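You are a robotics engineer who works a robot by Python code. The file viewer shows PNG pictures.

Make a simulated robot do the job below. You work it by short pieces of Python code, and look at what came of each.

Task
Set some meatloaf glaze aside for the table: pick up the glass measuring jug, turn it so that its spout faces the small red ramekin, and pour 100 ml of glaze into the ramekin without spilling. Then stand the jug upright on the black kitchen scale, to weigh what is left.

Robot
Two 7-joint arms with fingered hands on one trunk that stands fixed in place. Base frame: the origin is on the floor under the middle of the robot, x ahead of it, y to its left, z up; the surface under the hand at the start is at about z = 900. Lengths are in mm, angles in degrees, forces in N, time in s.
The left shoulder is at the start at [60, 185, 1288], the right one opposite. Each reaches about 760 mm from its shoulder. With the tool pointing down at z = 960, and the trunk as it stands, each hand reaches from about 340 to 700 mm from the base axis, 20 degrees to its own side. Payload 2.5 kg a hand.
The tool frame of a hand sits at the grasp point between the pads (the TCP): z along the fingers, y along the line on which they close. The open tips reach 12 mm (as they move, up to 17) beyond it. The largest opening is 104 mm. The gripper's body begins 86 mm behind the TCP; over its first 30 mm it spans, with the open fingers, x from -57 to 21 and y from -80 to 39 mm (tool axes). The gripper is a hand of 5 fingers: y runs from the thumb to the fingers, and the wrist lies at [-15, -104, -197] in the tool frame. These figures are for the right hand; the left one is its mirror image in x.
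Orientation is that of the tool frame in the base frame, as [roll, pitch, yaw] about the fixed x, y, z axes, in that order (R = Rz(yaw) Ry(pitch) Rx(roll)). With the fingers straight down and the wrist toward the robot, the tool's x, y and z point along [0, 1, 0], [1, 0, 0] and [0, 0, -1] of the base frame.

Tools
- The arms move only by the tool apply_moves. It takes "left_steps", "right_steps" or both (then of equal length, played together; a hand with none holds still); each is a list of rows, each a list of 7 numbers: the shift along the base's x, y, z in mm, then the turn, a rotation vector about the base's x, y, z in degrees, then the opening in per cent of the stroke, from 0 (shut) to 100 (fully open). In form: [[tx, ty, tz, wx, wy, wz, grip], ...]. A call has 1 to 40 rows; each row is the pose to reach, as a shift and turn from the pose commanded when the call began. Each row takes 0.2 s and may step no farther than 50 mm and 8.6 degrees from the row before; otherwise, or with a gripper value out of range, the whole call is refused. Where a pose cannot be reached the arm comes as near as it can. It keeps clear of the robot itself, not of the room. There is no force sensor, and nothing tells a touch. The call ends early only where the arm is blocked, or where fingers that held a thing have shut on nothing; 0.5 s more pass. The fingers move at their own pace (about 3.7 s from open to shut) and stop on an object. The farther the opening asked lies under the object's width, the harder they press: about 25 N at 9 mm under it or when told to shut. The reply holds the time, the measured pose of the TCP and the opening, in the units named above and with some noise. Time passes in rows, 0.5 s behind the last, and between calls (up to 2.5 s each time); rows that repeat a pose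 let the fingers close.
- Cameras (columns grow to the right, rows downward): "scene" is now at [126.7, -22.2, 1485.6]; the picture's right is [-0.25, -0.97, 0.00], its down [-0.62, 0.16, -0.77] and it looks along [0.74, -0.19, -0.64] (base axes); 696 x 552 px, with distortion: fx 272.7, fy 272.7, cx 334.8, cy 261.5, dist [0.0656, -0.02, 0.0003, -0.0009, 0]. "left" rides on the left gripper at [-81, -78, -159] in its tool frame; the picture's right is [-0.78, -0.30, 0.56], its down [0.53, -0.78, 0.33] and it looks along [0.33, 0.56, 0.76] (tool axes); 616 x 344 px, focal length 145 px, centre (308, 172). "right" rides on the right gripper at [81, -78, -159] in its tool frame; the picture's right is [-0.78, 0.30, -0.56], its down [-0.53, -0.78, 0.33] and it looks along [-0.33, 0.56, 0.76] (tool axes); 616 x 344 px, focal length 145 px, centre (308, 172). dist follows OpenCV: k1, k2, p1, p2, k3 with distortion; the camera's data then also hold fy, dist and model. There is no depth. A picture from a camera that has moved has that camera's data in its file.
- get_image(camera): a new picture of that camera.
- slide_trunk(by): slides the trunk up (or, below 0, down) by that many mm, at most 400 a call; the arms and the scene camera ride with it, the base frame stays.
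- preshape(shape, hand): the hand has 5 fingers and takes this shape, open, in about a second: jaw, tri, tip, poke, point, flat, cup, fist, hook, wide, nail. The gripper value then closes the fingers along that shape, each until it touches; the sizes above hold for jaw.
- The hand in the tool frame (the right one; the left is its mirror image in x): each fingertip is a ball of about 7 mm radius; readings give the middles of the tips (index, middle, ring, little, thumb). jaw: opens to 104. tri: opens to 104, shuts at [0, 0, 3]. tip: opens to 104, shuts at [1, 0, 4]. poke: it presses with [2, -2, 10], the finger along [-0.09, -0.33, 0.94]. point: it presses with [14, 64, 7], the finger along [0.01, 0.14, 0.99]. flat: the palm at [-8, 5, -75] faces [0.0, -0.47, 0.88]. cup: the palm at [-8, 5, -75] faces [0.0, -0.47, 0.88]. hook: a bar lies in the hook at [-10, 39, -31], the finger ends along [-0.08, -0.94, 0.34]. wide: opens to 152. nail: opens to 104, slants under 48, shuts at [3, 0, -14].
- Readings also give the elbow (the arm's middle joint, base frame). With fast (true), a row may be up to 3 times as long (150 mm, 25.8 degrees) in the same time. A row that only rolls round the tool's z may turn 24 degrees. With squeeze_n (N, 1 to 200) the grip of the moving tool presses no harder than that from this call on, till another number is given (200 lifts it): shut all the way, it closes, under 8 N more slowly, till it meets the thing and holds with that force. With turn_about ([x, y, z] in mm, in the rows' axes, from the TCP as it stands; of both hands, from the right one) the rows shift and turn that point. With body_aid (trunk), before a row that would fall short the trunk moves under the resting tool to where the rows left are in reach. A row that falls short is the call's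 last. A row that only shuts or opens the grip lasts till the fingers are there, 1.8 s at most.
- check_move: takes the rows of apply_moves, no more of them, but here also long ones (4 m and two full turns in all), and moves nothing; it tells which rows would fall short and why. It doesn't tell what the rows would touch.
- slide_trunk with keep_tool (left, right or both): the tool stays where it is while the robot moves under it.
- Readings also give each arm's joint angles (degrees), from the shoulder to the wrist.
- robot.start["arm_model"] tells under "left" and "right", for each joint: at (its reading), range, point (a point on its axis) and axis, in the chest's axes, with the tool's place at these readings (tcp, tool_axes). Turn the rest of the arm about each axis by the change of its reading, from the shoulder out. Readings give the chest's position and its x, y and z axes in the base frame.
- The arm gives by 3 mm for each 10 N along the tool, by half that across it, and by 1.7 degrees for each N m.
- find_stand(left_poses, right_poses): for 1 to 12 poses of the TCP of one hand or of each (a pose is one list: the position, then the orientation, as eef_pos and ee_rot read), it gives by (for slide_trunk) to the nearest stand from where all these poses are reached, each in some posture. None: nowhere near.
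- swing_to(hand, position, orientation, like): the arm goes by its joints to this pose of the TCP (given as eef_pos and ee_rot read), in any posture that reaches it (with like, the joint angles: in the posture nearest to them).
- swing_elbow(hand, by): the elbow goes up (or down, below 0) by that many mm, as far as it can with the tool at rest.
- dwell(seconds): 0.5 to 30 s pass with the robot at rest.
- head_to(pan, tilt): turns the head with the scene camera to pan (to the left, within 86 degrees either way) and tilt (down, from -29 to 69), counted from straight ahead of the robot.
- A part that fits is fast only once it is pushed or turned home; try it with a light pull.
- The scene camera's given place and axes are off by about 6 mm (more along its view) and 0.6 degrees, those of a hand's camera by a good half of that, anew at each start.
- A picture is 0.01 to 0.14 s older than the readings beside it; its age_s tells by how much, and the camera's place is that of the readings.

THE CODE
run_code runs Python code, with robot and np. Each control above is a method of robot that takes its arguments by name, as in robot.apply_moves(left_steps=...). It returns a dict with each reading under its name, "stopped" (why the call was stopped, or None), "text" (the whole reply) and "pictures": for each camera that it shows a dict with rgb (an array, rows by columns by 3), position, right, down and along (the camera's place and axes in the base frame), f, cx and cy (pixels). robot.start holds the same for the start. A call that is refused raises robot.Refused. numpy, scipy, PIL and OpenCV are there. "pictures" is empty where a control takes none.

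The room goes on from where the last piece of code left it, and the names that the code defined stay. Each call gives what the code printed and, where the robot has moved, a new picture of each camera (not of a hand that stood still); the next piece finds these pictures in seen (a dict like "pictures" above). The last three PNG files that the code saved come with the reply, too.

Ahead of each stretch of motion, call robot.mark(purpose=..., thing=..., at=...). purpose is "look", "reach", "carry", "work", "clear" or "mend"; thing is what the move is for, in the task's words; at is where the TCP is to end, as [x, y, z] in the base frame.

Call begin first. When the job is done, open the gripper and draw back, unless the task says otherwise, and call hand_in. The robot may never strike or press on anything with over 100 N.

Request:
begin()

```text
The code runs in /workdir/runs/start0.
time: 0.0
left_eef_pos: [441.6, 77.9, 1194.4]
left_ee_rot: [-179.9, 0.0, 90.0]
left_width: 103.7
left_shape: jaw
left_fingertips: [[-5.5, 58.3, 3.7], [11.2, 58.9, 4.5], [27.7, 60.3, 0.1], [43.2, 56.7, -18.9], [0.3, -58.7, 2.4]]
left_joint angles: [75.2, 28.5, -49.0, 117.3, 52.0, -115.2, 63.3]
left_elbow: [300.1, 299.7, 1239.9]
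right_eef_pos: [442.1, -293.3, 1204.3]
right_ee_rot: [-179.9, 0.0, 90.0]
right_width: 103.6
right_shape: jaw
right_fingertips: [[6.0, 58.2, 3.6], [-11.0, 59.3, 4.4], [-27.4, 58.7, 0.4], [-42.6, 58.0, -19.7], [0.0, -59.6, 2.4]]
right_joint angles: [-9.7, 119.2, 17.0, 113.3, 97.4, -52.4, 36.9]
right_elbow: [104.7, -418.0, 1421.1]
trunk travel left (down, up): [-683.0, 257.0]
chest position: [0.5, -0.4, 1287.9]
chest axes: [[1.0, -0.0002, 0.0], [0.0002, 1.0, 0.0], [0.0, 0.0, 1.0]]
head pan, tilt: [-14.4, 39.9]
at 0 s; pictures: scene, right, left
```

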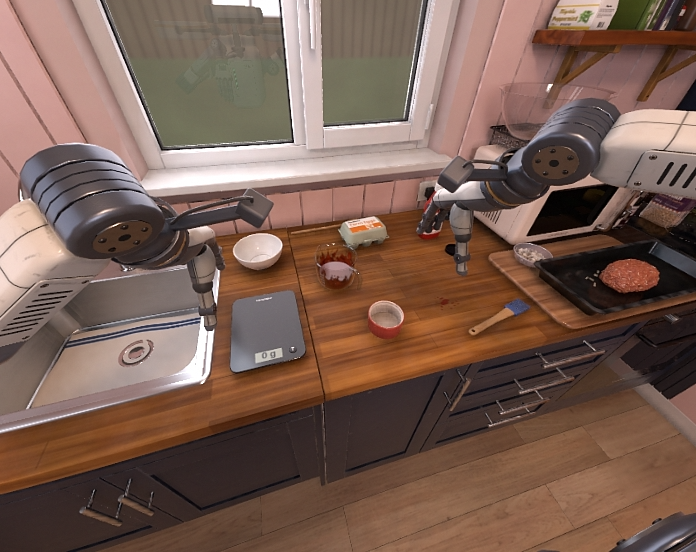

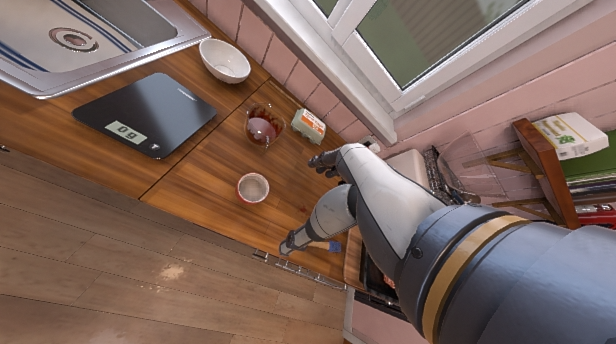

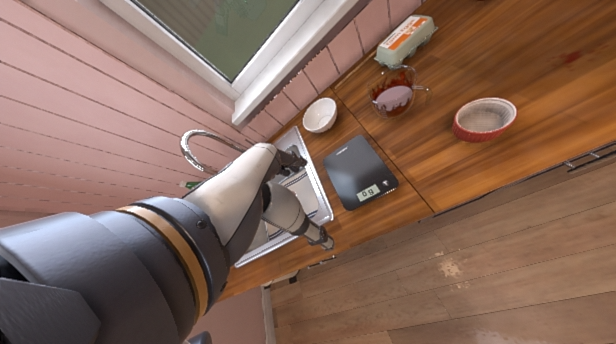

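```python
import cv2, json
from PIL import Image
print(robot.start.keys())
print(robot.start['arm_model'])
P=robot.start['pictures']
for k,v in P.items():
    print(k,{a:b for a,b in v.items() if a!='rgb'})
def crop(p,box,s,name):
    im=Image.fromarray(p['rgb'] if isinstance(p,dict) else p).crop(box)
    im=im.resize((int(im.width*s),int(im.height*s)),Image.BICUBIC); im.save(name)
crop(P['scene'],(290,210,430,350),7,'a.png')
crop(P['right'],(220,90,330,215),8,'b.png')
crop(P['left'],(350,40,530,160),6,'c.png')
```

```text
dict_keys(['stopped', 'text', 'time', 'left_eef_pos', 'left_ee_rot', 'left_width', 'left_shape', 'left_fingertips', 'left_joint angles', 'left_elbow', 'right_eef_pos', 'right_ee_rot', 'right_width', 'right_shape', 'right_fingertips', 'right_joint angles', 'right_elbow', 'trunk travel left (down, up)', 'chest position', 'chest axes', 'head pan, tilt', 'pictures', 'arm_model'])
{'left': {'at': [75.16, 28.55, -49.01, 117.34, 51.97, -115.17, 63.29], 'range': [[-66.0, 170.0], [-23.0, 147.0], [-147.0, 147.0], [2.0, 144.0], [-164.0, 164.0], [-115.0, 115.0], [-172.0, 172.0]], 'point': [[60.0, 126.2, 0.0], [60.0, 185.0, 0.0], [128.8, 223.7, -18.2], [299.6, 300.8, -49.9], [325.2, 235.9, -0.3], [337.4, 93.0, 103.0], [370.5, 93.0, 59.1]], 'axis': [[0.0, -1.0, 0.0], [0.2562, 0.0, 0.9666], [-0.8491, -0.4779, 0.225], [0.1096, -0.5762, -0.81], [-0.0691, 0.8085, -0.5845], [-0.7136, -0.4495, -0.5374], [-0.6016, 0.0, 0.7988]], 'slides': [False, False, False, False, False, False, False], 'tcp': [441.8, 77.9, -94.3], 'tool_axes': [[0.0, 1.0, -0.0001], [1.0, 0.0, -0.0002], [-0.0002, -0.0001, -1.0]]}, 'right': {'at': [-9.65, 119.15, 16.98, 113.31, 97.36, -52.39, 36.94], 'range': [[-66.0, 170.0], [-23.0, 147.0], [-147.0, 147.0], [2.0, 144.0], [-164.0, 164.0], [-115.0, 115.0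], [-172.0, 172.0]], 'point': [[60.0, -126.2, 0.0], [60.0, -185.0, 0.0], [66.6, -255.8, 38.9], [101.8, -418.0, 131.5], [183.7, -393.3, 132.2], [338.0, -309.1, 113.3], [371.1, -309.1, 69.4]], 'axis': [[0.0, -1.0, 0.0], [-0.9858, 0.0, 0.1677], [0.0817, -0.8733, 0.4802], [-0.1478, 0.4659, 0.8724], [0.8729, 0.4762, -0.1065], [0.4801, -0.7993, 0.3614], [0.6016, 0.0002, -0.7988]], 'slides': [False, False, False, False, False, False, False], 'tcp': [442.4, -294.0, -83.9], 'tool_axes': [[0.0, 1.0, 0.0003], [1.0, 0.0, -0.0002], [-0.0002, 0.0003, -1.0]]}}
scene {'position': array([ 126.7,  -22.2, 1485.6]), 'right': array([-0.2489, -0.9685,  0.    ]), 'down': array([-0.6216,  0.1598, -0.7669]), 'along': array([ 0.7427, -0.1909, -0.6418]), 'f': 272.7, 'cx': 334.8, 'cy': 261.5, 'fy': 272.7, 'dist': array([ 0.0656, -0.02  ,  0.0003, -0.0009,  0.    ]), 'model': 'radial', 'age_s': 0.043}
right {'position': array([ 364.3, -212.6, 1361.9]), 'right': array([ 0.296 , -0.7766,  0.5562]), 'down': array([-0.7765, -0.5347, -0.3334]), 'along': array([ 0.5564, -0.3332, -0.7612]), 'f': 144.9, 'cx': 308.0, 'cy': 172.0, 'age_s': 0.031}
left {'position': array([ 363.8,   -4.4, 1353.6]), 'right': array([-0.2948, -0.7762, -0.5573]), 'down': array([-0.7766,  0.5344, -0.3335]), 'along': array([ 0.5568,  0.3345, -0.7603]), 'f': 144.9, 'cx': 308.0, 'cy': 172.0, 'age_s': 0.026}
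at 0 s; pictures: a.png, b.png, c.png
```

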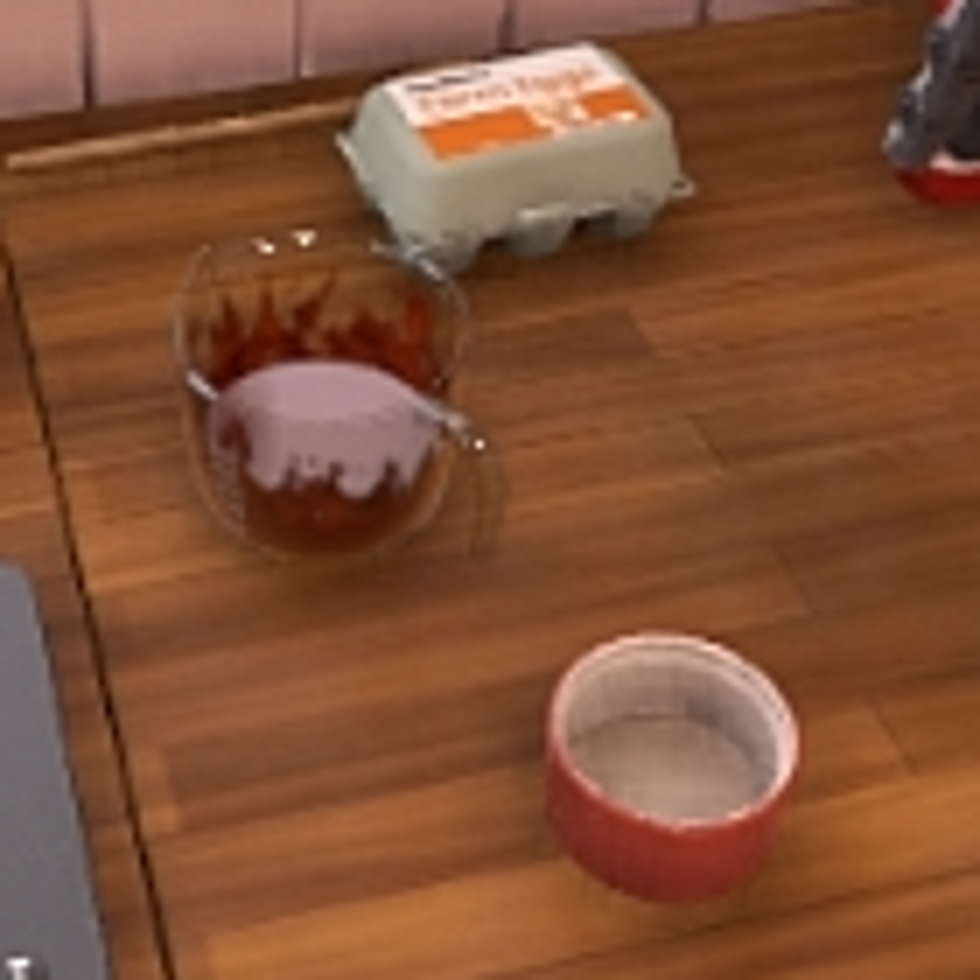

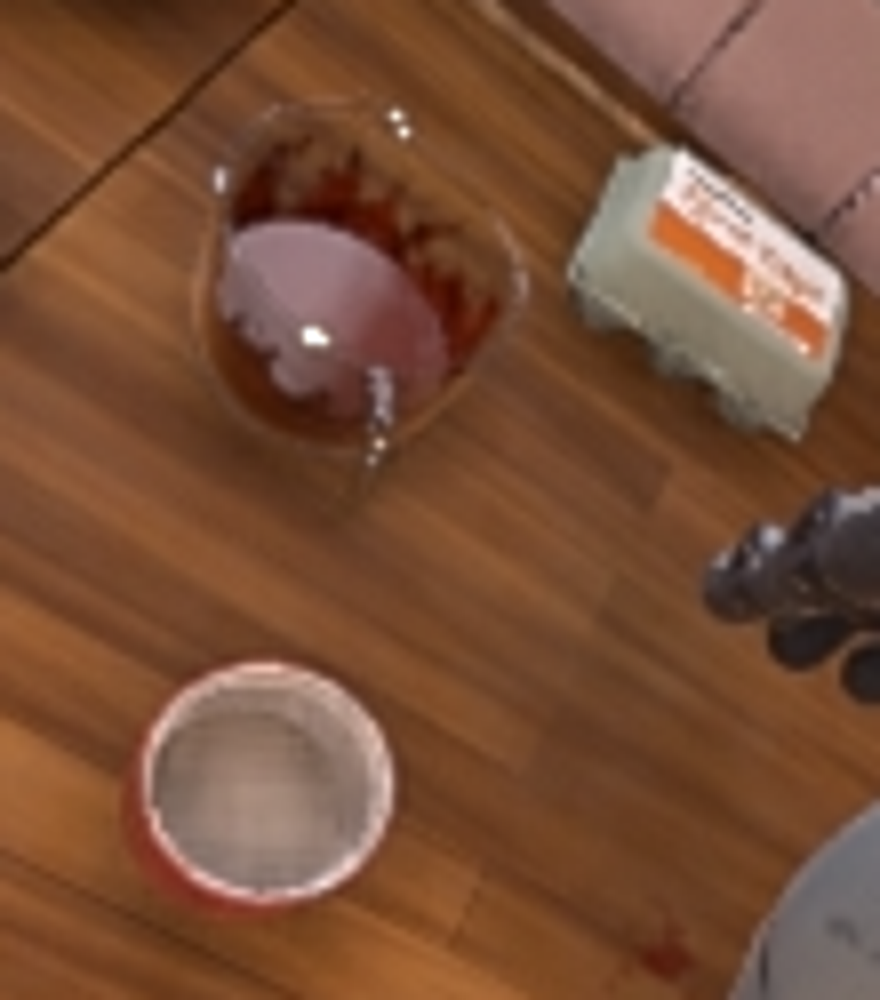

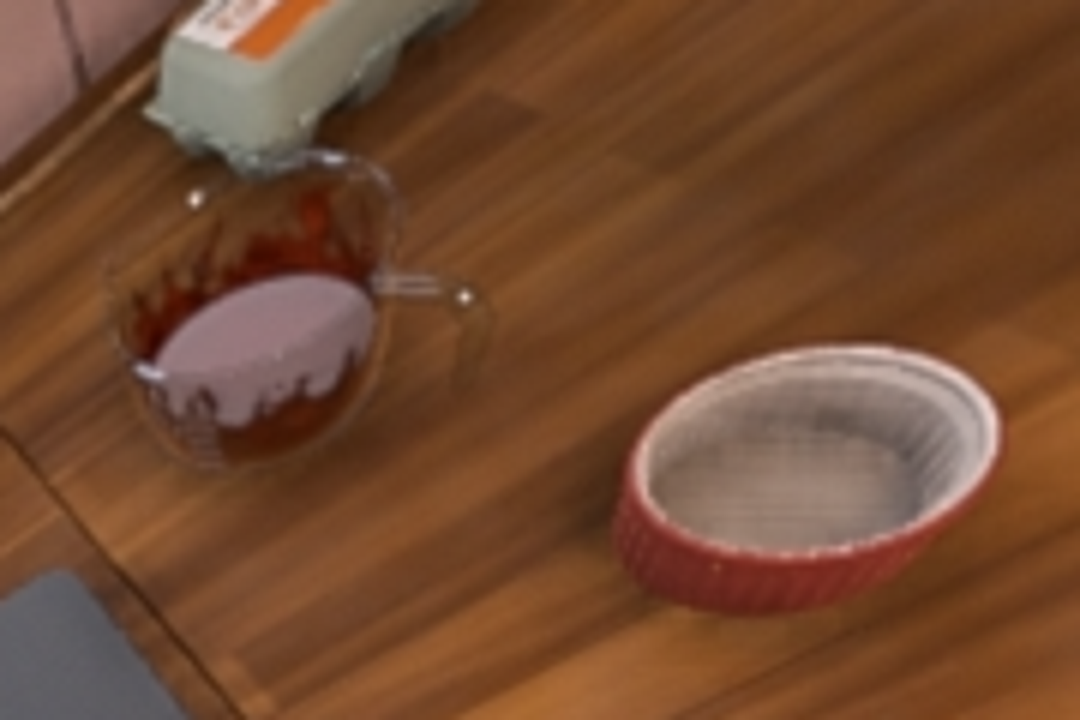

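```python
from scipy.spatial.transform import Rotation as Rot
from scipy.optimize import least_squares
def getp(cam,n=8):
    acc=None;ps=[]
    for i in range(n):
        r=robot.get_image(camera=cam); p=r['pictures'][cam]; ps.append(p)
        acc=p['rgb'].astype(float) if acc is None else acc+p['rgb']
    q=dict(p); q['f64']=acc/n; q['rgb']=np.clip(acc/n+.5,0,255).astype(np.uint8)
    for k in ['position','right','down','along']:
        q[k]=np.mean([x[k] for x in ps],0)
    q['t']=r.get('time')
    return q
def Rc(p): return np.array([p['right'],p['down'],p['along']])
def Km(p): return np.array([[p['f'],0,p['cx']],[0,p.get('fy',p['f']),p['cy']],[0,0,1.]])
def proj(p,X):
    X=np.atleast_2d(np.array(X,float)); Y=(X-p['position'])@Rc(p).T
    d=np.array(p.get('dist',np.zeros(5)),float)
    uv,_=cv2.projectPoints(Y.reshape(-1,1,3),np.zeros(3),np.zeros(3),Km(p),d)
    return uv.reshape(-1,2)
def ray(p,uv):
    uv=np.atleast_2d(np.array(uv,float))
    d=np.array(p.get('dist',np.zeros(5)),float)
    n=cv2.undistortPoints(uv.reshape(-1,1,2),Km(p),d).reshape(-1,2)
    v=np.c_[n,np.ones(len(n))]@Rc(p)
    return v/np.linalg.norm(v,axis=1)[:,None]
def onz(p,uv,z):
    v=ray(p,uv); t=(z-p['position'][2])/v[:,2]
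    return p['position']+v*t[:,None]
def tri(obs):
    A=np.zeros((3,3));b=np.zeros(3)
    for p,uv in obs:
        v=ray(p,uv)[0];M=np.eye(3)-np.outer(v,v);A+=M;b+=M@p['position']
    X=np.linalg.solve(A,b)
    return X,[np.round(proj(p,X)[0]-uv,2) for p,uv in obs]
S0=getp('scene',10);R0=getp('right',10);L0=getp('left',10)
print(S0['t'],L0['t'])
def crop(p,box,s,name,gain=1.0,pts=None):
    a=p['f64'] if 'f64' in p else p['rgb'].astype(float)
    a=a[box[1]:box[3],box[0]:box[2]].astype(np.float32)
    a=cv2.resize(a,None,fx=s,fy=s,interpolation=cv2.INTER_CUBIC)
    m=a.mean((0,1)); a=np.clip((a-m)*gain+m*(1 if gain==1 else 1.3),0,255).astype(np.uint8).copy()
    if pts is not None:
        for X,c in pts:
            uv=(proj(p,X)-np.array(box[:2])+.5)*s-.5
            for u in uv: cv2.circle(a,(int(round(u[0])),int(round(u[1]))),1,c,-1)
    Image.fromarray(a).save(name)
def px(box,s,uv): return (np.array(uv,float)+.5)/s-.5+np.array(box[:2])
bS=(305,232,375,302);bR=(235,95,295,160);bL=(360,57,440,127)
crop(S0,bS,14,'a.png',1.8);crop(R0,bR,15,'b.png',1.8);crop(L0,bL,13,'c.png',1.8)
```

```text
None None
at 0 s; pictures: a.png, b.png, c.png
```

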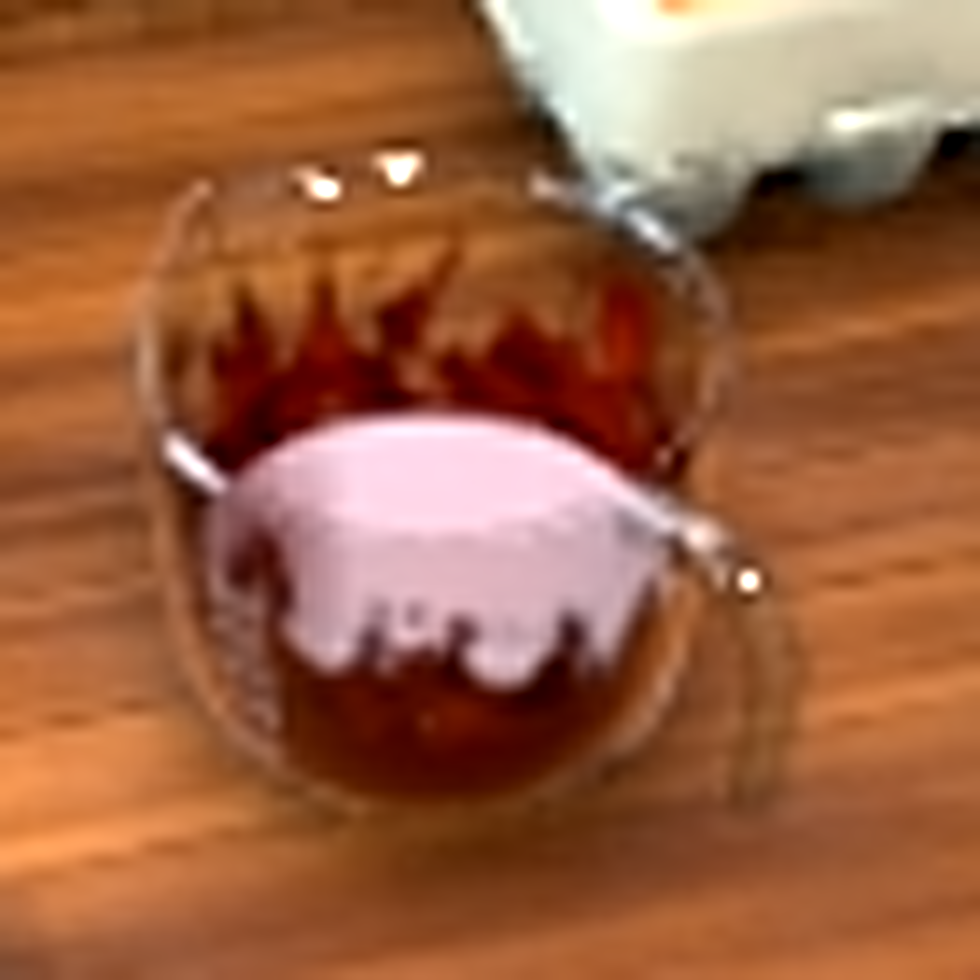

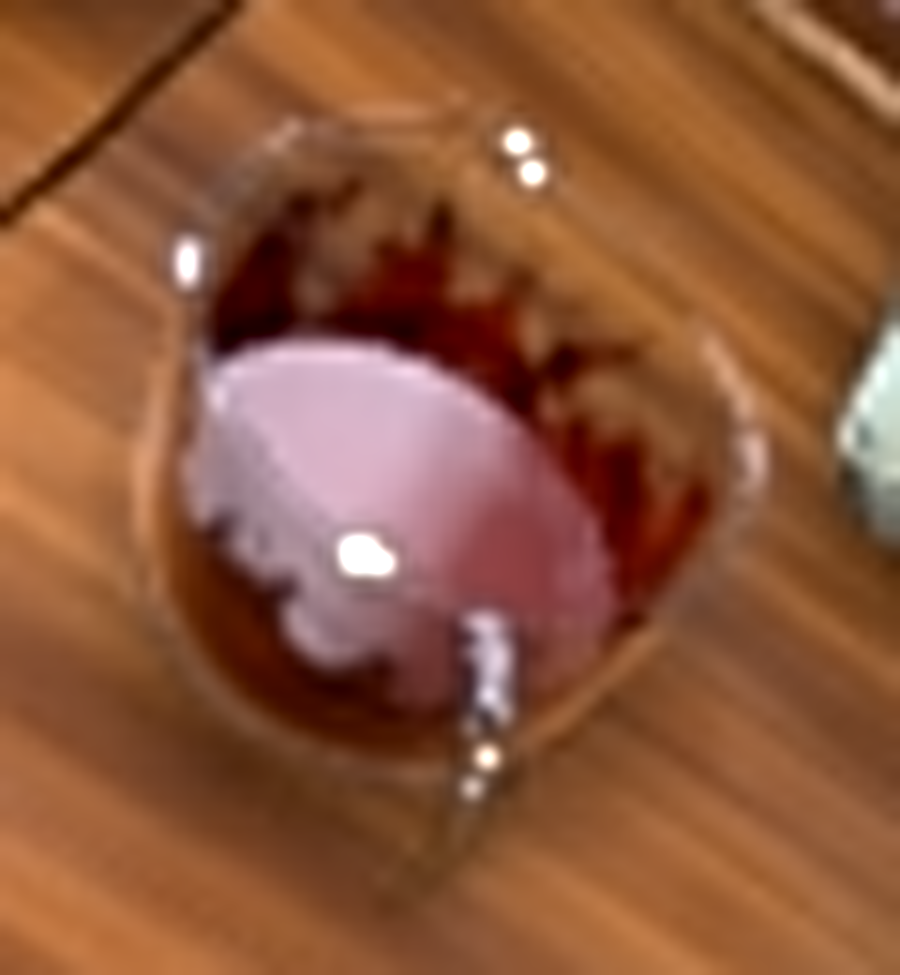

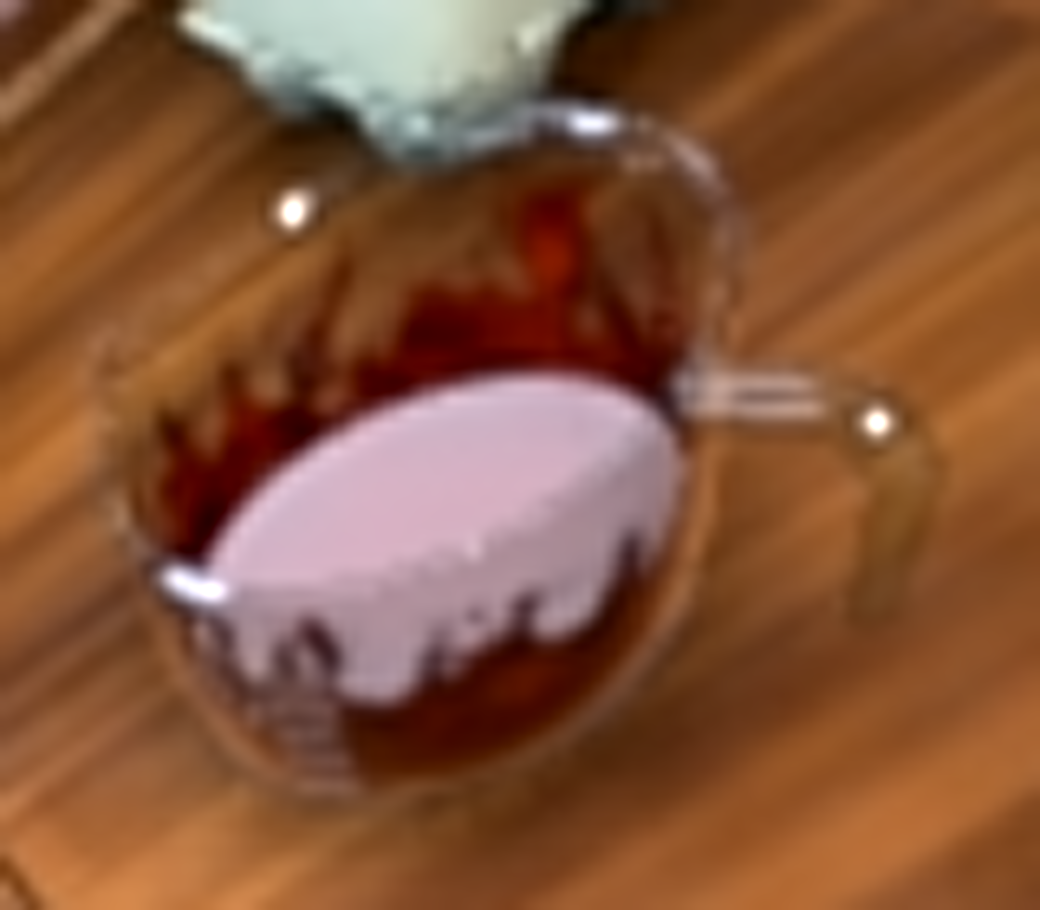

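```python
def ortho(p,z,x0=330,x1=900,y0=-450,y1=250,res=0.7):
    xs=np.arange(x1,x0,-res);ys=np.arange(y1,y0,-res)
    Y,X=np.meshgrid(ys,xs)
    W=np.c_[X.ravel(),Y.ravel(),np.full(X.size,z)]
    C=(W-p['position'])@Rc(p).T
    x=C[:,0]/C[:,2];y=C[:,1]/C[:,2]
    k1,k2,p1,p2,k3=p.get('dist',np.zeros(5))
    r2=x*x+y*y;f=1+k1*r2+k2*r2*r2
    xd=x*f+2*p1*x*y+p2*(r2+2*x*x);yd=y*f+p1*(r2+2*y*y)+2*p2*x*y
    u=(xd*p['f']+p['cx']).reshape(X.shape).astype(np.float32);v=(yd*p['f']+p['cy']).reshape(X.shape).astype(np.float32)
    u[C[:,2].reshape(X.shape)<=0]=-10
    return cv2.remap(p['rgb'],u,v,cv2.INTER_CUBIC)
for p,n in [(S0,'a'),(R0,'b'),(L0,'c')]:
    Image.fromarray(ortho(p,900)).save(n+'.png')
```

```text
at 0 s; pictures: a.png, b.png, c.png
```

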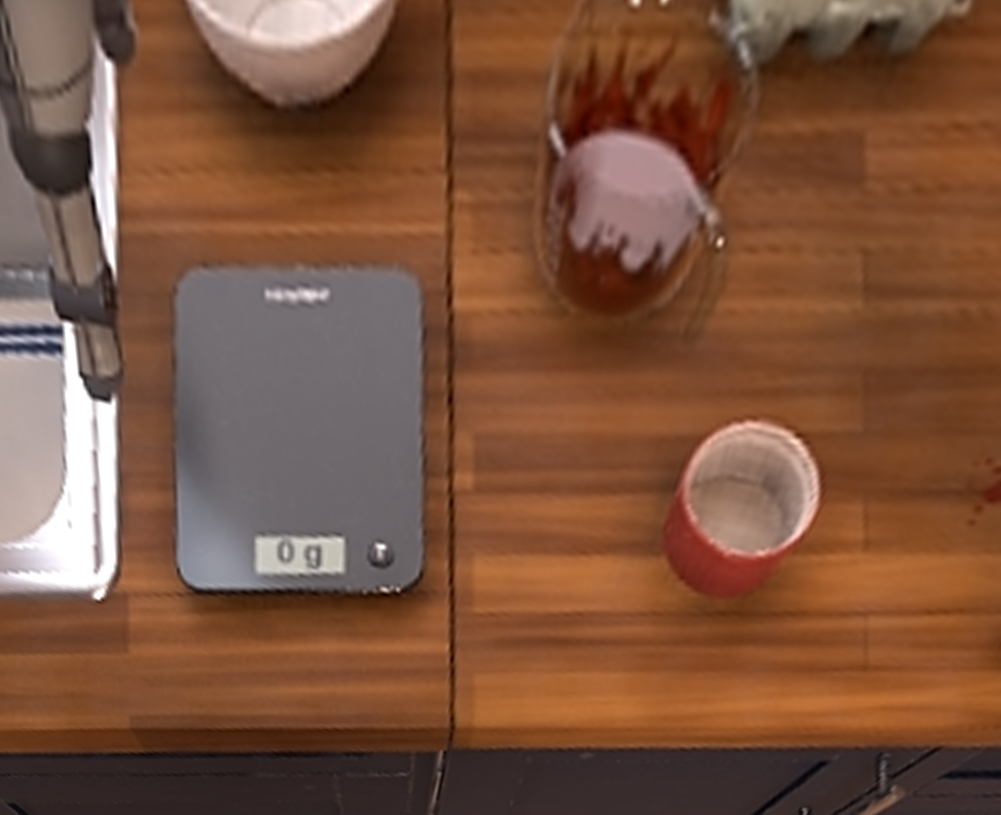

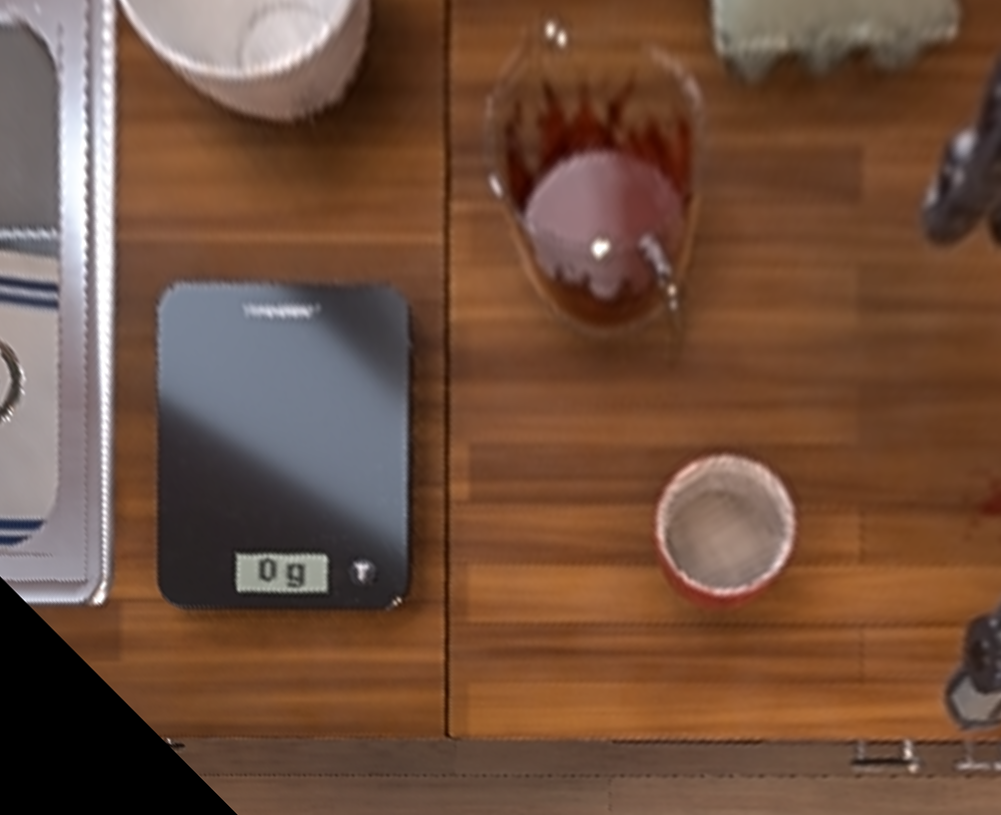

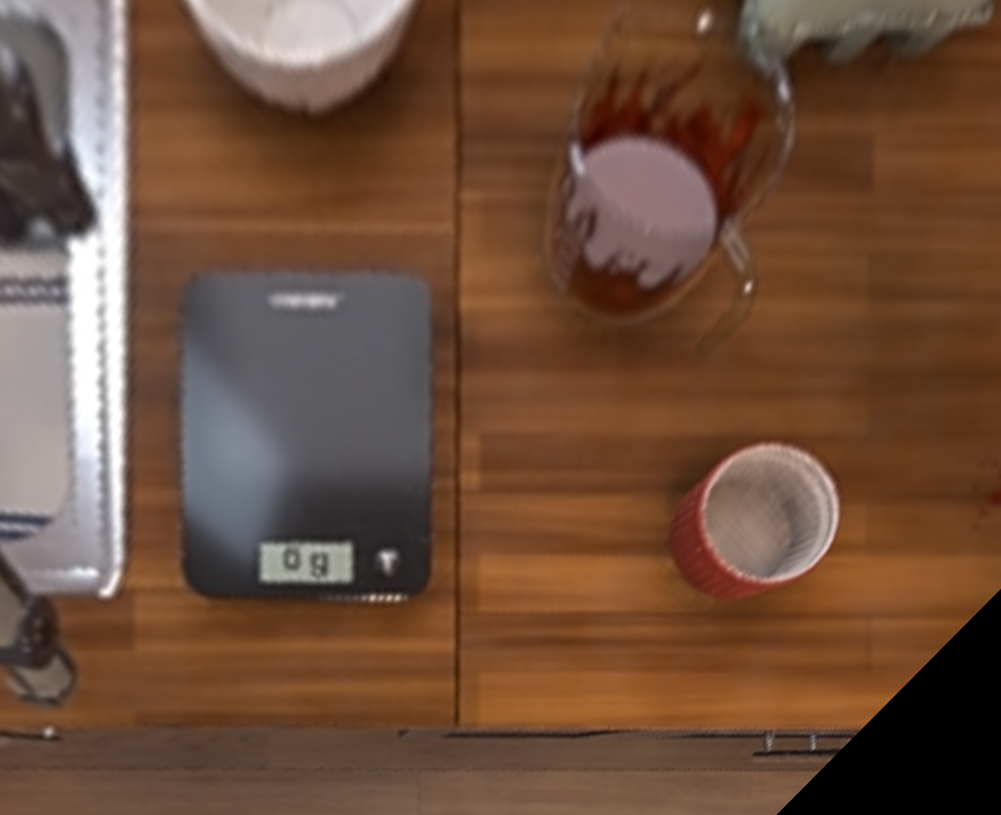

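```python
st=robot.start
def pose(r,h):
    return np.array(r[h+'_eef_pos'],float),Rot.from_euler('xyz',r[h+'_ee_rot'],degrees=True).as_matrix()
def tipsW(r,h):
    t,R=pose(r,h); return np.array(r[h+'_fingertips'])@R.T+t
crop(S0,(400,90,640,290),4.5,'a.png',1,[(tipsW(st,'right'),(0,255,0))])
crop(R0,(260,120,480,320),5,'b.png',1,[(tipsW(st,'right'),(0,255,0))])
crop(L0,(150,120,350,300),5,'c.png',1,[(tipsW(st,'left'),(0,255,0))])
```

```text
at 0 s; pictures: a.png, b.png, c.png
```

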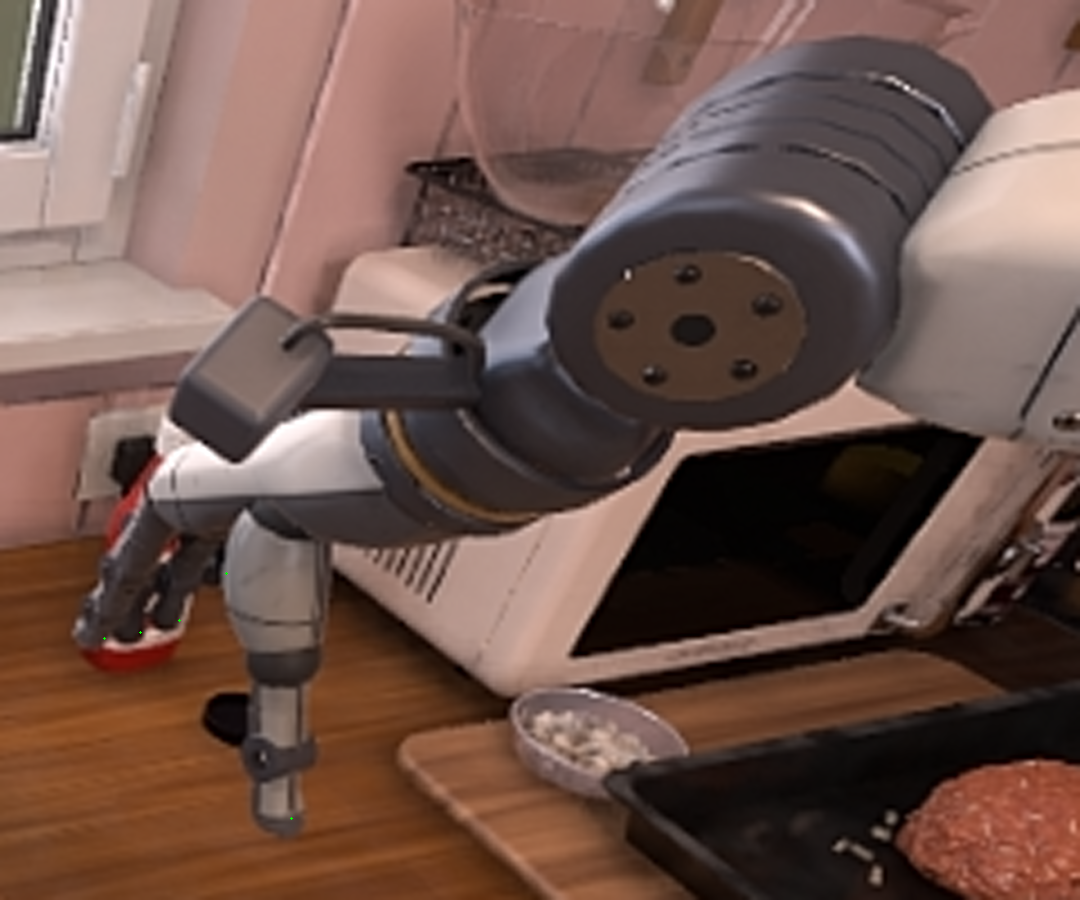

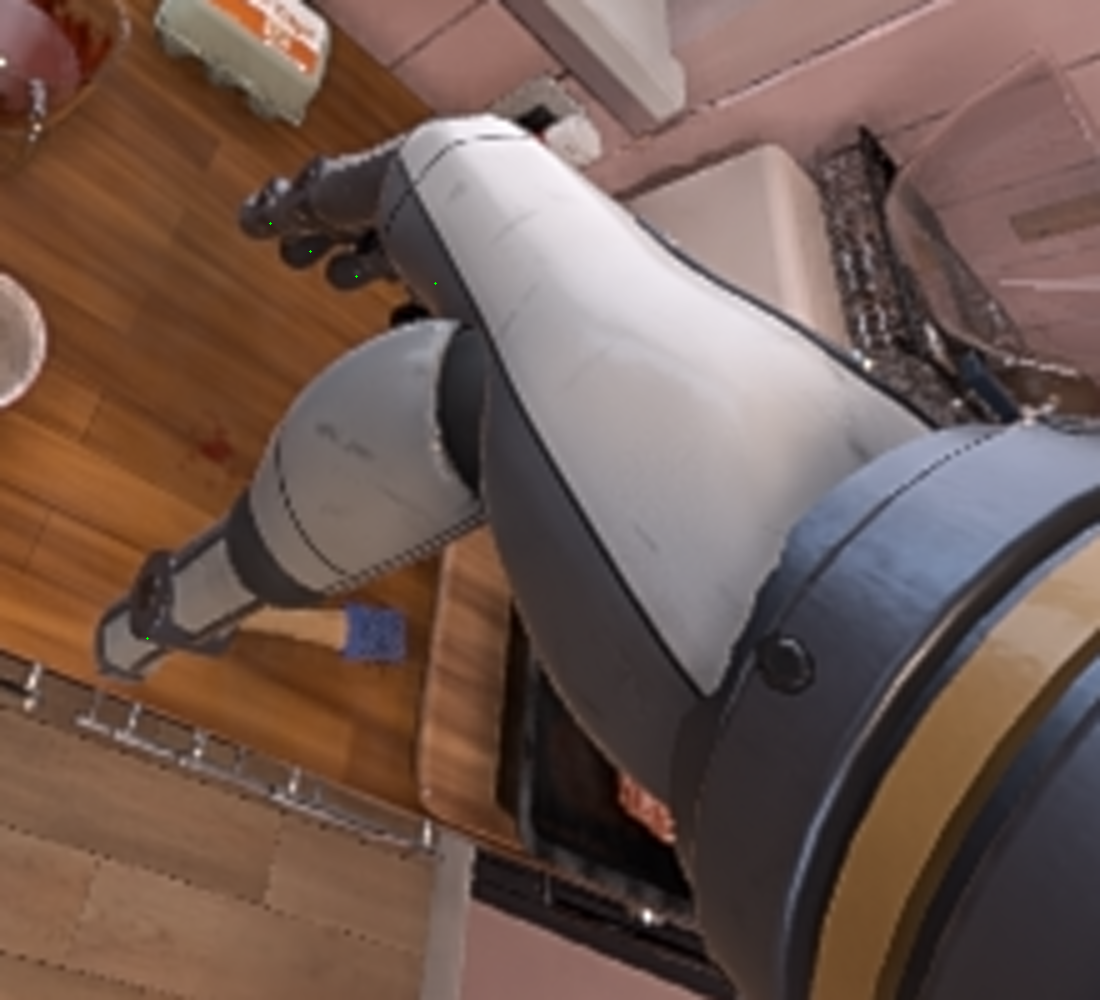

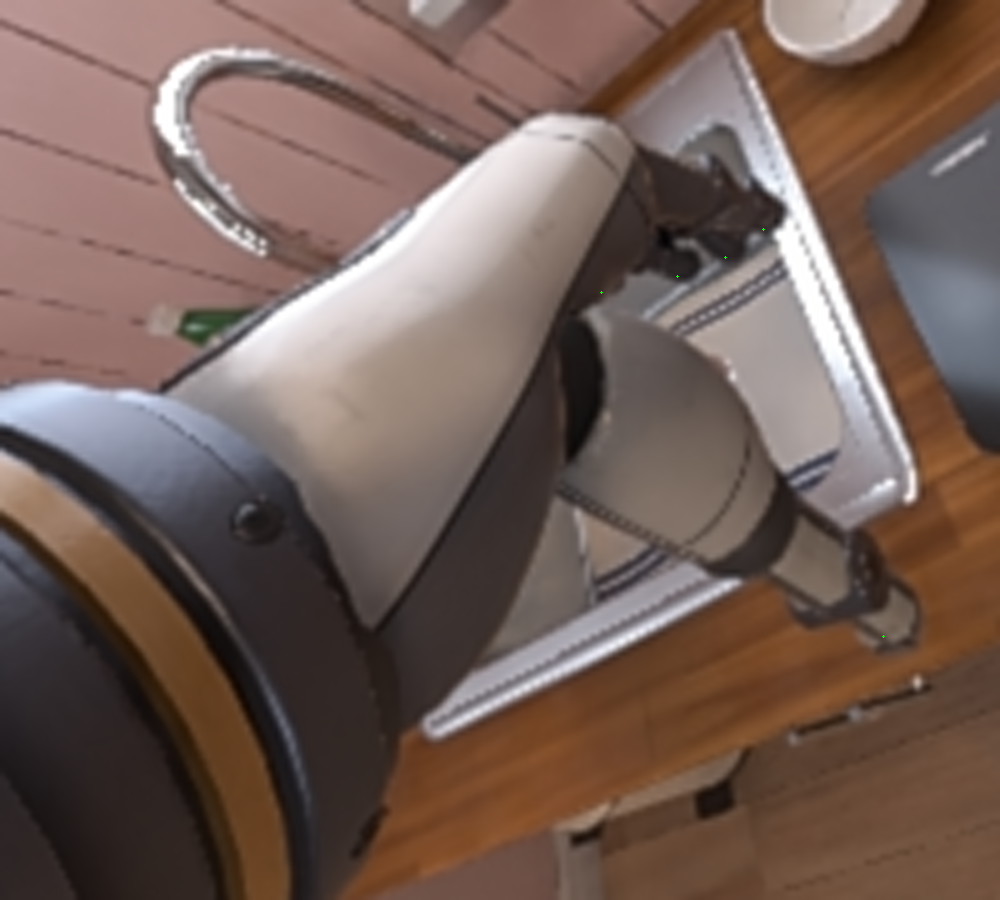

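```python
def adj(p,c):
    q=dict(p);R=Rc(p)
    U,_,Vt=np.linalg.svd(R);R=U@Vt
    q['position']=p['position']+c[:3]@R
    R2=Rot.from_rotvec(np.radians(c[3:6])).as_matrix().T@R
    q['right'],q['down'],q['along']=R2
    return q
def fproj(p,W):
    C=(np.atleast_2d(W)-p['position'])@Rc(p).T
    x=C[:,0]/C[:,2];y=C[:,1]/C[:,2]
    k1,k2,p1,p2,k3=p.get('dist',np.zeros(5))
    r2=x*x+y*y;f=1+k1*r2+k2*r2*r2
    xd=x*f+2*p1*x*y+p2*(r2+2*x*x);yd=y*f+p1*(r2+2*y*y)+2*p2*x*y
    return np.c_[xd*p['f']+p['cx'],yd*p['f']+p['cy']]
proj=fproj
from scipy.ndimage import map_coordinates, gaussian_filter
rects=[(385,465,-440,190),(480,860,-85,-55),(470,630,-200,-85),(480,850,-380,-345),(725,800,-60,150),(610,680,-400,-290),(500,700,-520,-380)]
grids=[]
for x0,x1,y0,y1 in rects:
    X,Y=np.meshgrid(np.arange(x0,x1,2.),np.arange(y0,y1,2.),indexing='ij');grids.append((X,Y))
def gray(p): return np.log(p['f64'][...,0]*.5+p['f64'][...,1]*.5+5)
G={'s':gray(S0),'r':gray(R0),'l':gray(L0)}
def feat(p,g,z,sg):
    out=[]
    for X,Y in grids:
        uv=fproj(p,np.c_[X.ravel(),Y.ravel(),np.full(X.size,z)])
        a=map_coordinates(g,[uv[:,1],uv[:,0]],order=1,mode='nearest').reshape(X.shape)
        out.append((gaussian_filter(a,sg)-gaussian_filter(a,sg*3+2)).ravel())
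    return np.concatenate(out)
tR=tipsW(st,'right');tL=tipsW(st,'left')
nomR=np.array([[6,59,3],[-11,59,4],[-28,60,0],[-43,57,-19],[0,-60,2.]])
t,R=pose(st,'right');tR=(tR+nomR@R.T+t)/2
t,R=pose(st,'left');tL=(tL+(nomR*[-1,1,1])@R.T+t)/2
oR=px((260,120),5,[[262,215],[303,246],[348,268],[130,645]])
oL=px((150,120),5,[[760,212],[722,238],[678,262],[885,618]])
oS=px((400,90),4.5,[[92,632],[127,625],[166,612],[277,812]])
def res(v,sg,w):
    s,r,l=adj(S0,v[:6]),adj(R0,v[6:12]),adj(L0,v[12:18]);z=900+v[18]
    a,b,c=feat(s,G['s'],z,sg),feat(r,G['r'],z,sg),feat(l,G['l'],z,sg)
    pr=np.r_[v[:6]/[4,4,6,.4,.4,.4],v[6:12]/[2.2,2.2,3.3,.22,.22,.22],v[12:18]/[2.2,2.2,3.3,.22,.22,.22],v[18]/3]
    ft=np.r_[(fproj(r,tR[[0,1,2,4]])-oR).ravel(),(fproj(l,tL[[0,1,2,4]])-oL).ravel(),(fproj(s,tR[[0,1,2,4]])-oS).ravel()]/1.2
    return np.r_[w*(a-b),w*(a-c),w*(b-c),pr,ft]
v=np.zeros(19)
for sg,w in [(3,15),(2,15),(1,15)]:
    o=least_squares(lambda u:res(u-10,sg,w),v+10,diff_step=1e-3,max_nfev=25);v=o.x-10
    print(sg,o.cost,np.round(v,2))
print(np.round(o.fun[-24:],1))
CAL={'scene':v[:6].copy(),'right':v[6:12].copy(),'left':v[12:18].copy()};ZC=900+v[18]
S=adj(S0,CAL['scene']);Rr=adj(R0,CAL['right']);L=adj(L0,CAL['left'])
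im=np.stack([ortho(p,ZC)[...,1] for p in (S,Rr,L)],-1).astype(float)
im=im/im.mean((0,1))*110
Image.fromarray(np.clip(im,0,255).astype(np.uint8)).save('a.png')
```

```text
3 3462.989601400171 [-20.38   2.87 -35.99  -0.64   2.43   1.72   3.15   6.64 -17.1   -2.14
   0.69   1.6  -13.47  17.36  -7.51   1.17   1.05   2.06 -18.23]
2 4069.5217824309693 [-22.36   7.28 -37.95  -0.24   2.57   1.73   0.29   8.39 -20.67  -1.92
   1.11   1.69 -13.66  20.45  -9.1    1.48   0.97   1.91 -16.59]
1 5563.509712332055 [-24.12   9.35 -40.03   0.06   2.71   1.74  -1.27   8.54 -24.73  -1.81
   1.49   1.73 -14.15  23.36 -11.1    1.85   0.89   1.75 -13.67]
[ -1.9  -6.2  -2.7  -7.   -3.1  -7.4   4.2 -19.    5.6  -5.2   5.8  -4.4
   5.5  -4.8   8.5 -13.4  -5.9  -2.6  -6.4  -2.2  -7.3  -2.3  -7.9  -7.2]
at 0 s; pictures: a.png
```

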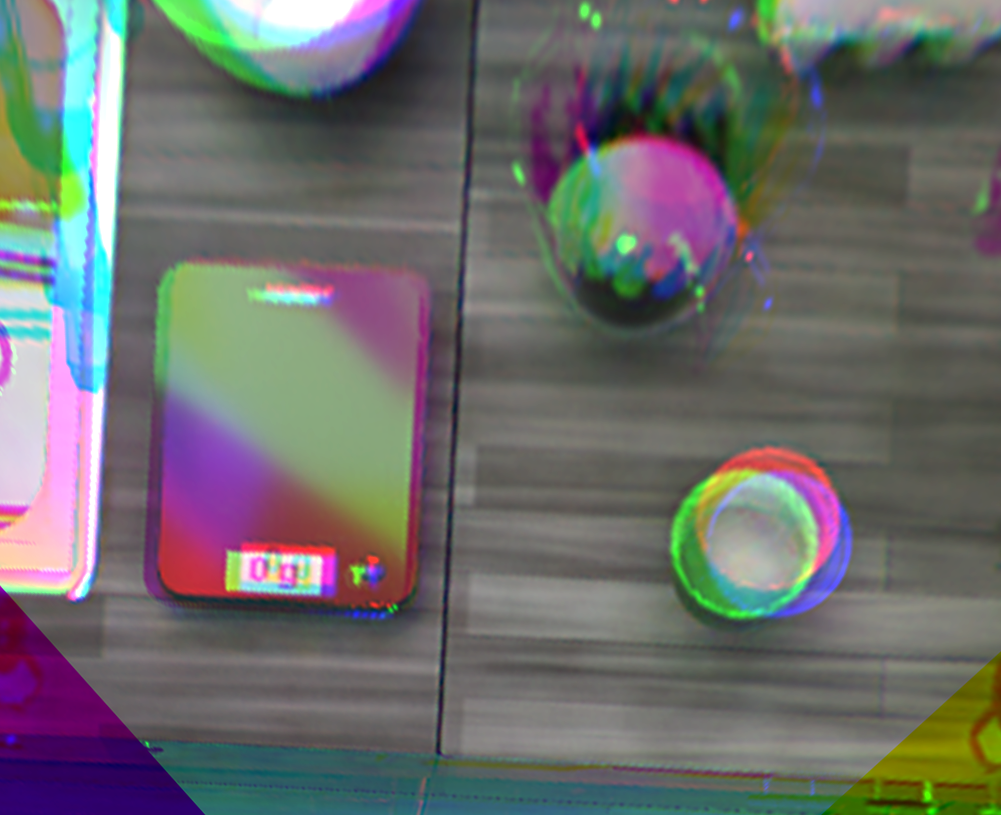

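```python
Wp=np.array([[x,y,ZC] for x in (400,600,800) for y in (-400,-170,80)])
ob=[fproj(p,Wp) for p in (S,Rr,L)]
def res2(v):
    s,r,l=adj(S0,v[:6]),adj(R0,v[6:12]),adj(L0,v[12:18]);z=900+v[18]
    W=np.c_[v[19:].reshape(-1,2),np.full(9,z)]
    e=np.concatenate([(fproj(p,W)-o_).ravel() for p,o_ in zip((s,r,l),ob)])/0.2
    pr=np.r_[v[:6]/[4,4,6,.4,.4,.4],v[6:12]/[2.2,2.2,3.3,.22,.22,.22],v[12:18]/[2.2,2.2,3.3,.22,.22,.22],v[18]/2]
    ft=np.r_[(fproj(r,tR[[0,1,2,4]])-oR).ravel(),(fproj(l,tL[[0,1,2,4]])-oL).ravel(),(fproj(s,tR[[0,1,2,4]])-oS).ravel()]/1.2
    return np.r_[e,pr,ft]
o=least_squares(res2,np.r_[np.zeros(19),Wp[:,:2].ravel()]);v=o.x
print(o.cost,np.round(v[:19],2));print(np.round(o.fun[-24:],1))
CAL={'scene':v[:6].copy(),'right':v[6:12].copy(),'left':v[12:18].copy()};ZC=900+v[18]
S=adj(S0,CAL['scene']);Rr=adj(R0,CAL['right']);L=adj(L0,CAL['left'])
im=np.stack([ortho(p,ZC)[...,1] for p in (S,Rr,L)],-1).astype(float)
im=im/im.mean((0,1))*110
Image.fromarray(np.clip(im,0,255).astype(np.uint8)).save('a.png')
rimS=px(bS,14,[[148,380],[178,455],[215,485],[420,528],[560,510],[690,440],[722,330],[660,240],[545,185],[400,168],[165,280]])
rimR=px(bR,15,[[188,262],[215,195],[285,135],[712,350],[752,450],[735,540],[365,555],[280,470],[205,350]])
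rimL=px(bL,13,[[195,585],[125,520],[292,210],[590,122],[690,160],[735,250],[640,430],[475,548],[330,592]])
def circres(obs,c,z,r):
    out=[]
    th=np.linspace(0,2*np.pi,1441)
    C=np.c_[c[0]+r*np.cos(th),c[1]+r*np.sin(th),np.full(th.size,z)]
    for p,uv in obs:
        q=fproj(p,C); W=onz(p,uv,z)
        d=np.linalg.norm(uv[:,None]-q[None],axis=2); i=d.argmin(1)
        tg=q[(i+1)%1440]-q[(i-1)%1440];tg/=np.linalg.norm(tg,axis=1)[:,None]
        e=uv-q[i];out.append(e[:,0]*tg[:,1]-e[:,1]*tg[:,0])
    return np.concatenate(out)
def circ(c,z,r,n=120):
    th=np.linspace(0,2*np.pi,n);return np.c_[c[0]+r*np.cos(th),c[1]+r*np.sin(th),np.full(n,z)]
def fitcirc(obs,x0):
    o=least_squares(lambda v:circres(obs,v[:2],v[2],v[3]),x0,diff_step=1e-4,loss='soft_l1',f_scale=.4)
    return np.round(o.x,1),np.round(np.std(o.fun),2)
print('rim',fitcirc([(S,rimS),(Rr,rimR),(L,rimL)],[720,-170,1000,57]))
lqS=px(bS,14,[[215,520],[280,445],[420,413],[540,430],[620,480],[668,555],[500,690],[330,672]])
lqR=px(bR,15,[[215,365],[320,338],[430,360],[530,440],[600,540],[615,620],[190,470],[340,670]])
lqL=px(bL,13,[[215,560],[300,455],[420,390],[540,370],[640,398],[683,470],[570,635],[380,703]])
print('liq',fitcirc([(S,lqS),(Rr,lqR),(L,lqL)],[720,-170,950,50]))
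print('handle end',tri([(S,px(bS,14,[750,800])),(Rr,px(bR,15,[400,905])),(L,px(bL,13,[872,615]))]))
print('handle corner',tri([(S,px(bS,14,[750,590])),(Rr,px(bR,15,[484,765])),(L,px(bL,13,[880,428]))]))
print('handle root',tri([(S,px(bS,14,[630,505])),(Rr,px(bR,15,[482,620])),(L,px(bL,13,[680,395]))]))
```

```text
10.441355617836983 [ 0.4   0.11 -2.18 -0.23  0.27  0.28  2.66  0.47  2.12 -0.08  0.22 -0.
  1.    4.42 -1.22 -0.03 -0.1   0.1  -0.09]
[-0.4  0.7 -0.6  0.5 -0.2  0.7  0.1 -0.7  0.2  0.2  0.1  0.8 -0.4  0.2
 -0.7 -0.4  0.4 -0.3  0.6  0.1  0.5 -0.1  0.7 -0.5]
rim (array([ 718.3, -180.1,  989.6,   60.6]), np.float64(0.38))
liq (array([ 715.8, -180.7,  935.6,   48.1]), np.float64(0.57))
handle end (array([ 635.79038649, -226.35421336,  922.96207422]), [array([0.22, 0.37]), array([-0.11, -0.2 ]), array([-0.06, -0.31])])
handle corner (array([ 636.29096533, -223.31255901,  981.04707949]), [array([0.26, 0.53]), array([-0.55,  0.39]), array([-0.66, -1.23])])
handle root (array([ 667.2253777 , -207.75526354,  982.41293704]), [array([ 0.03, -0.08]), array([-0.12,  0.19]), array([-0.18, -0.11])])
at 0 s; pictures: a.png
```

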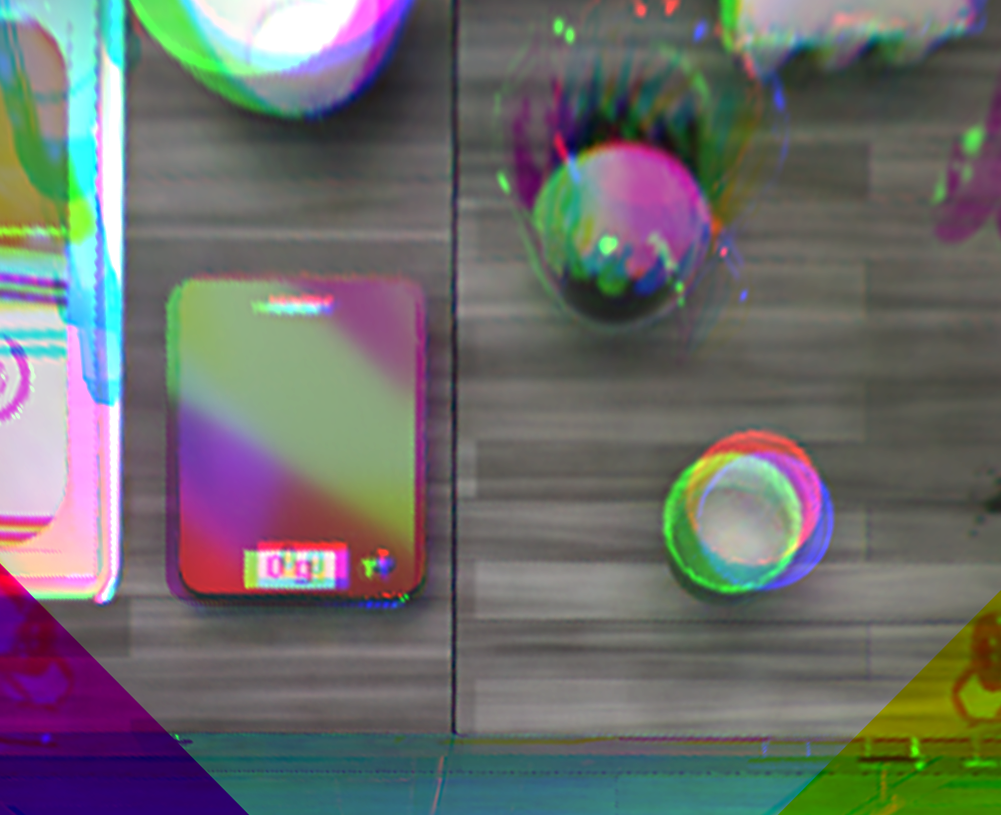

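```python
def planeview(p,O,U,V,ur,vr,res=0.15,gain=2.2,grid=10):
    us=np.arange(ur[0],ur[1],res);vs=np.arange(vr[1],vr[0],-res)
    A,B=np.meshgrid(us,vs);W=np.array(O)+A.ravel()[:,None]*np.array(U)+B.ravel()[:,None]*np.array(V)
    uv=fproj(p,W).astype(np.float32)
    src=(p['f64'] if 'f64' in p else p['rgb']).astype(np.float32)
    a=cv2.remap(src,uv[:,0].reshape(A.shape),uv[:,1].reshape(A.shape),cv2.INTER_CUBIC)
    m=np.median(a,(0,1));a=np.clip((a-m)*gain+m*(1.2 if gain>1 else 1),0,255).astype(np.uint8).copy()
    if grid:
        for u in np.arange(np.ceil(ur[0]/grid)*grid,ur[1],grid):
            cv2.putText(a,str(int(u)),(int((u-ur[0])/res)-10,12),0,.4,(255,255,255))
            for w in np.arange(np.ceil(vr[0]/grid)*grid,vr[1],grid):
                cv2.circle(a,(int((u-ur[0])/res),int((vr[1]-w)/res)),1,(0,255,255),-1)
        for w in np.arange(np.ceil(vr[0]/grid)*grid,vr[1],grid):
            cv2.putText(a,str(int(w)),(0,int((vr[1]-w)/res)+4),0,.4,(255,255,255))
    return a
JC=np.array([717.8,-180.2]);ha=np.radians(208.6);hd=np.array([np.cos(ha),np.sin(ha),0])
Image.fromarray(np.hstack([planeview(p,[*JC,900],hd,[0,0,1],(40,120),(0,110)) for p in (L,S)])).save('a.png')
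b1=(360,293,412,345);b2=(228,165,278,215);b3=(445,85,525,155)
def cr(p,box,s,gain=1,pts=None):
    crop(p,box,s,'/tmp/t.bmp',gain,pts);return np.array(Image.open('/tmp/t.bmp'))
Image.fromarray(np.hstack([cr(S,b1,14)[:700],cr(Rr,b2,14)])).save('b.png')
crop(L,b3,12,'c.png')
```

```text
at 0 s; pictures: a.png, b.png, c.png
```

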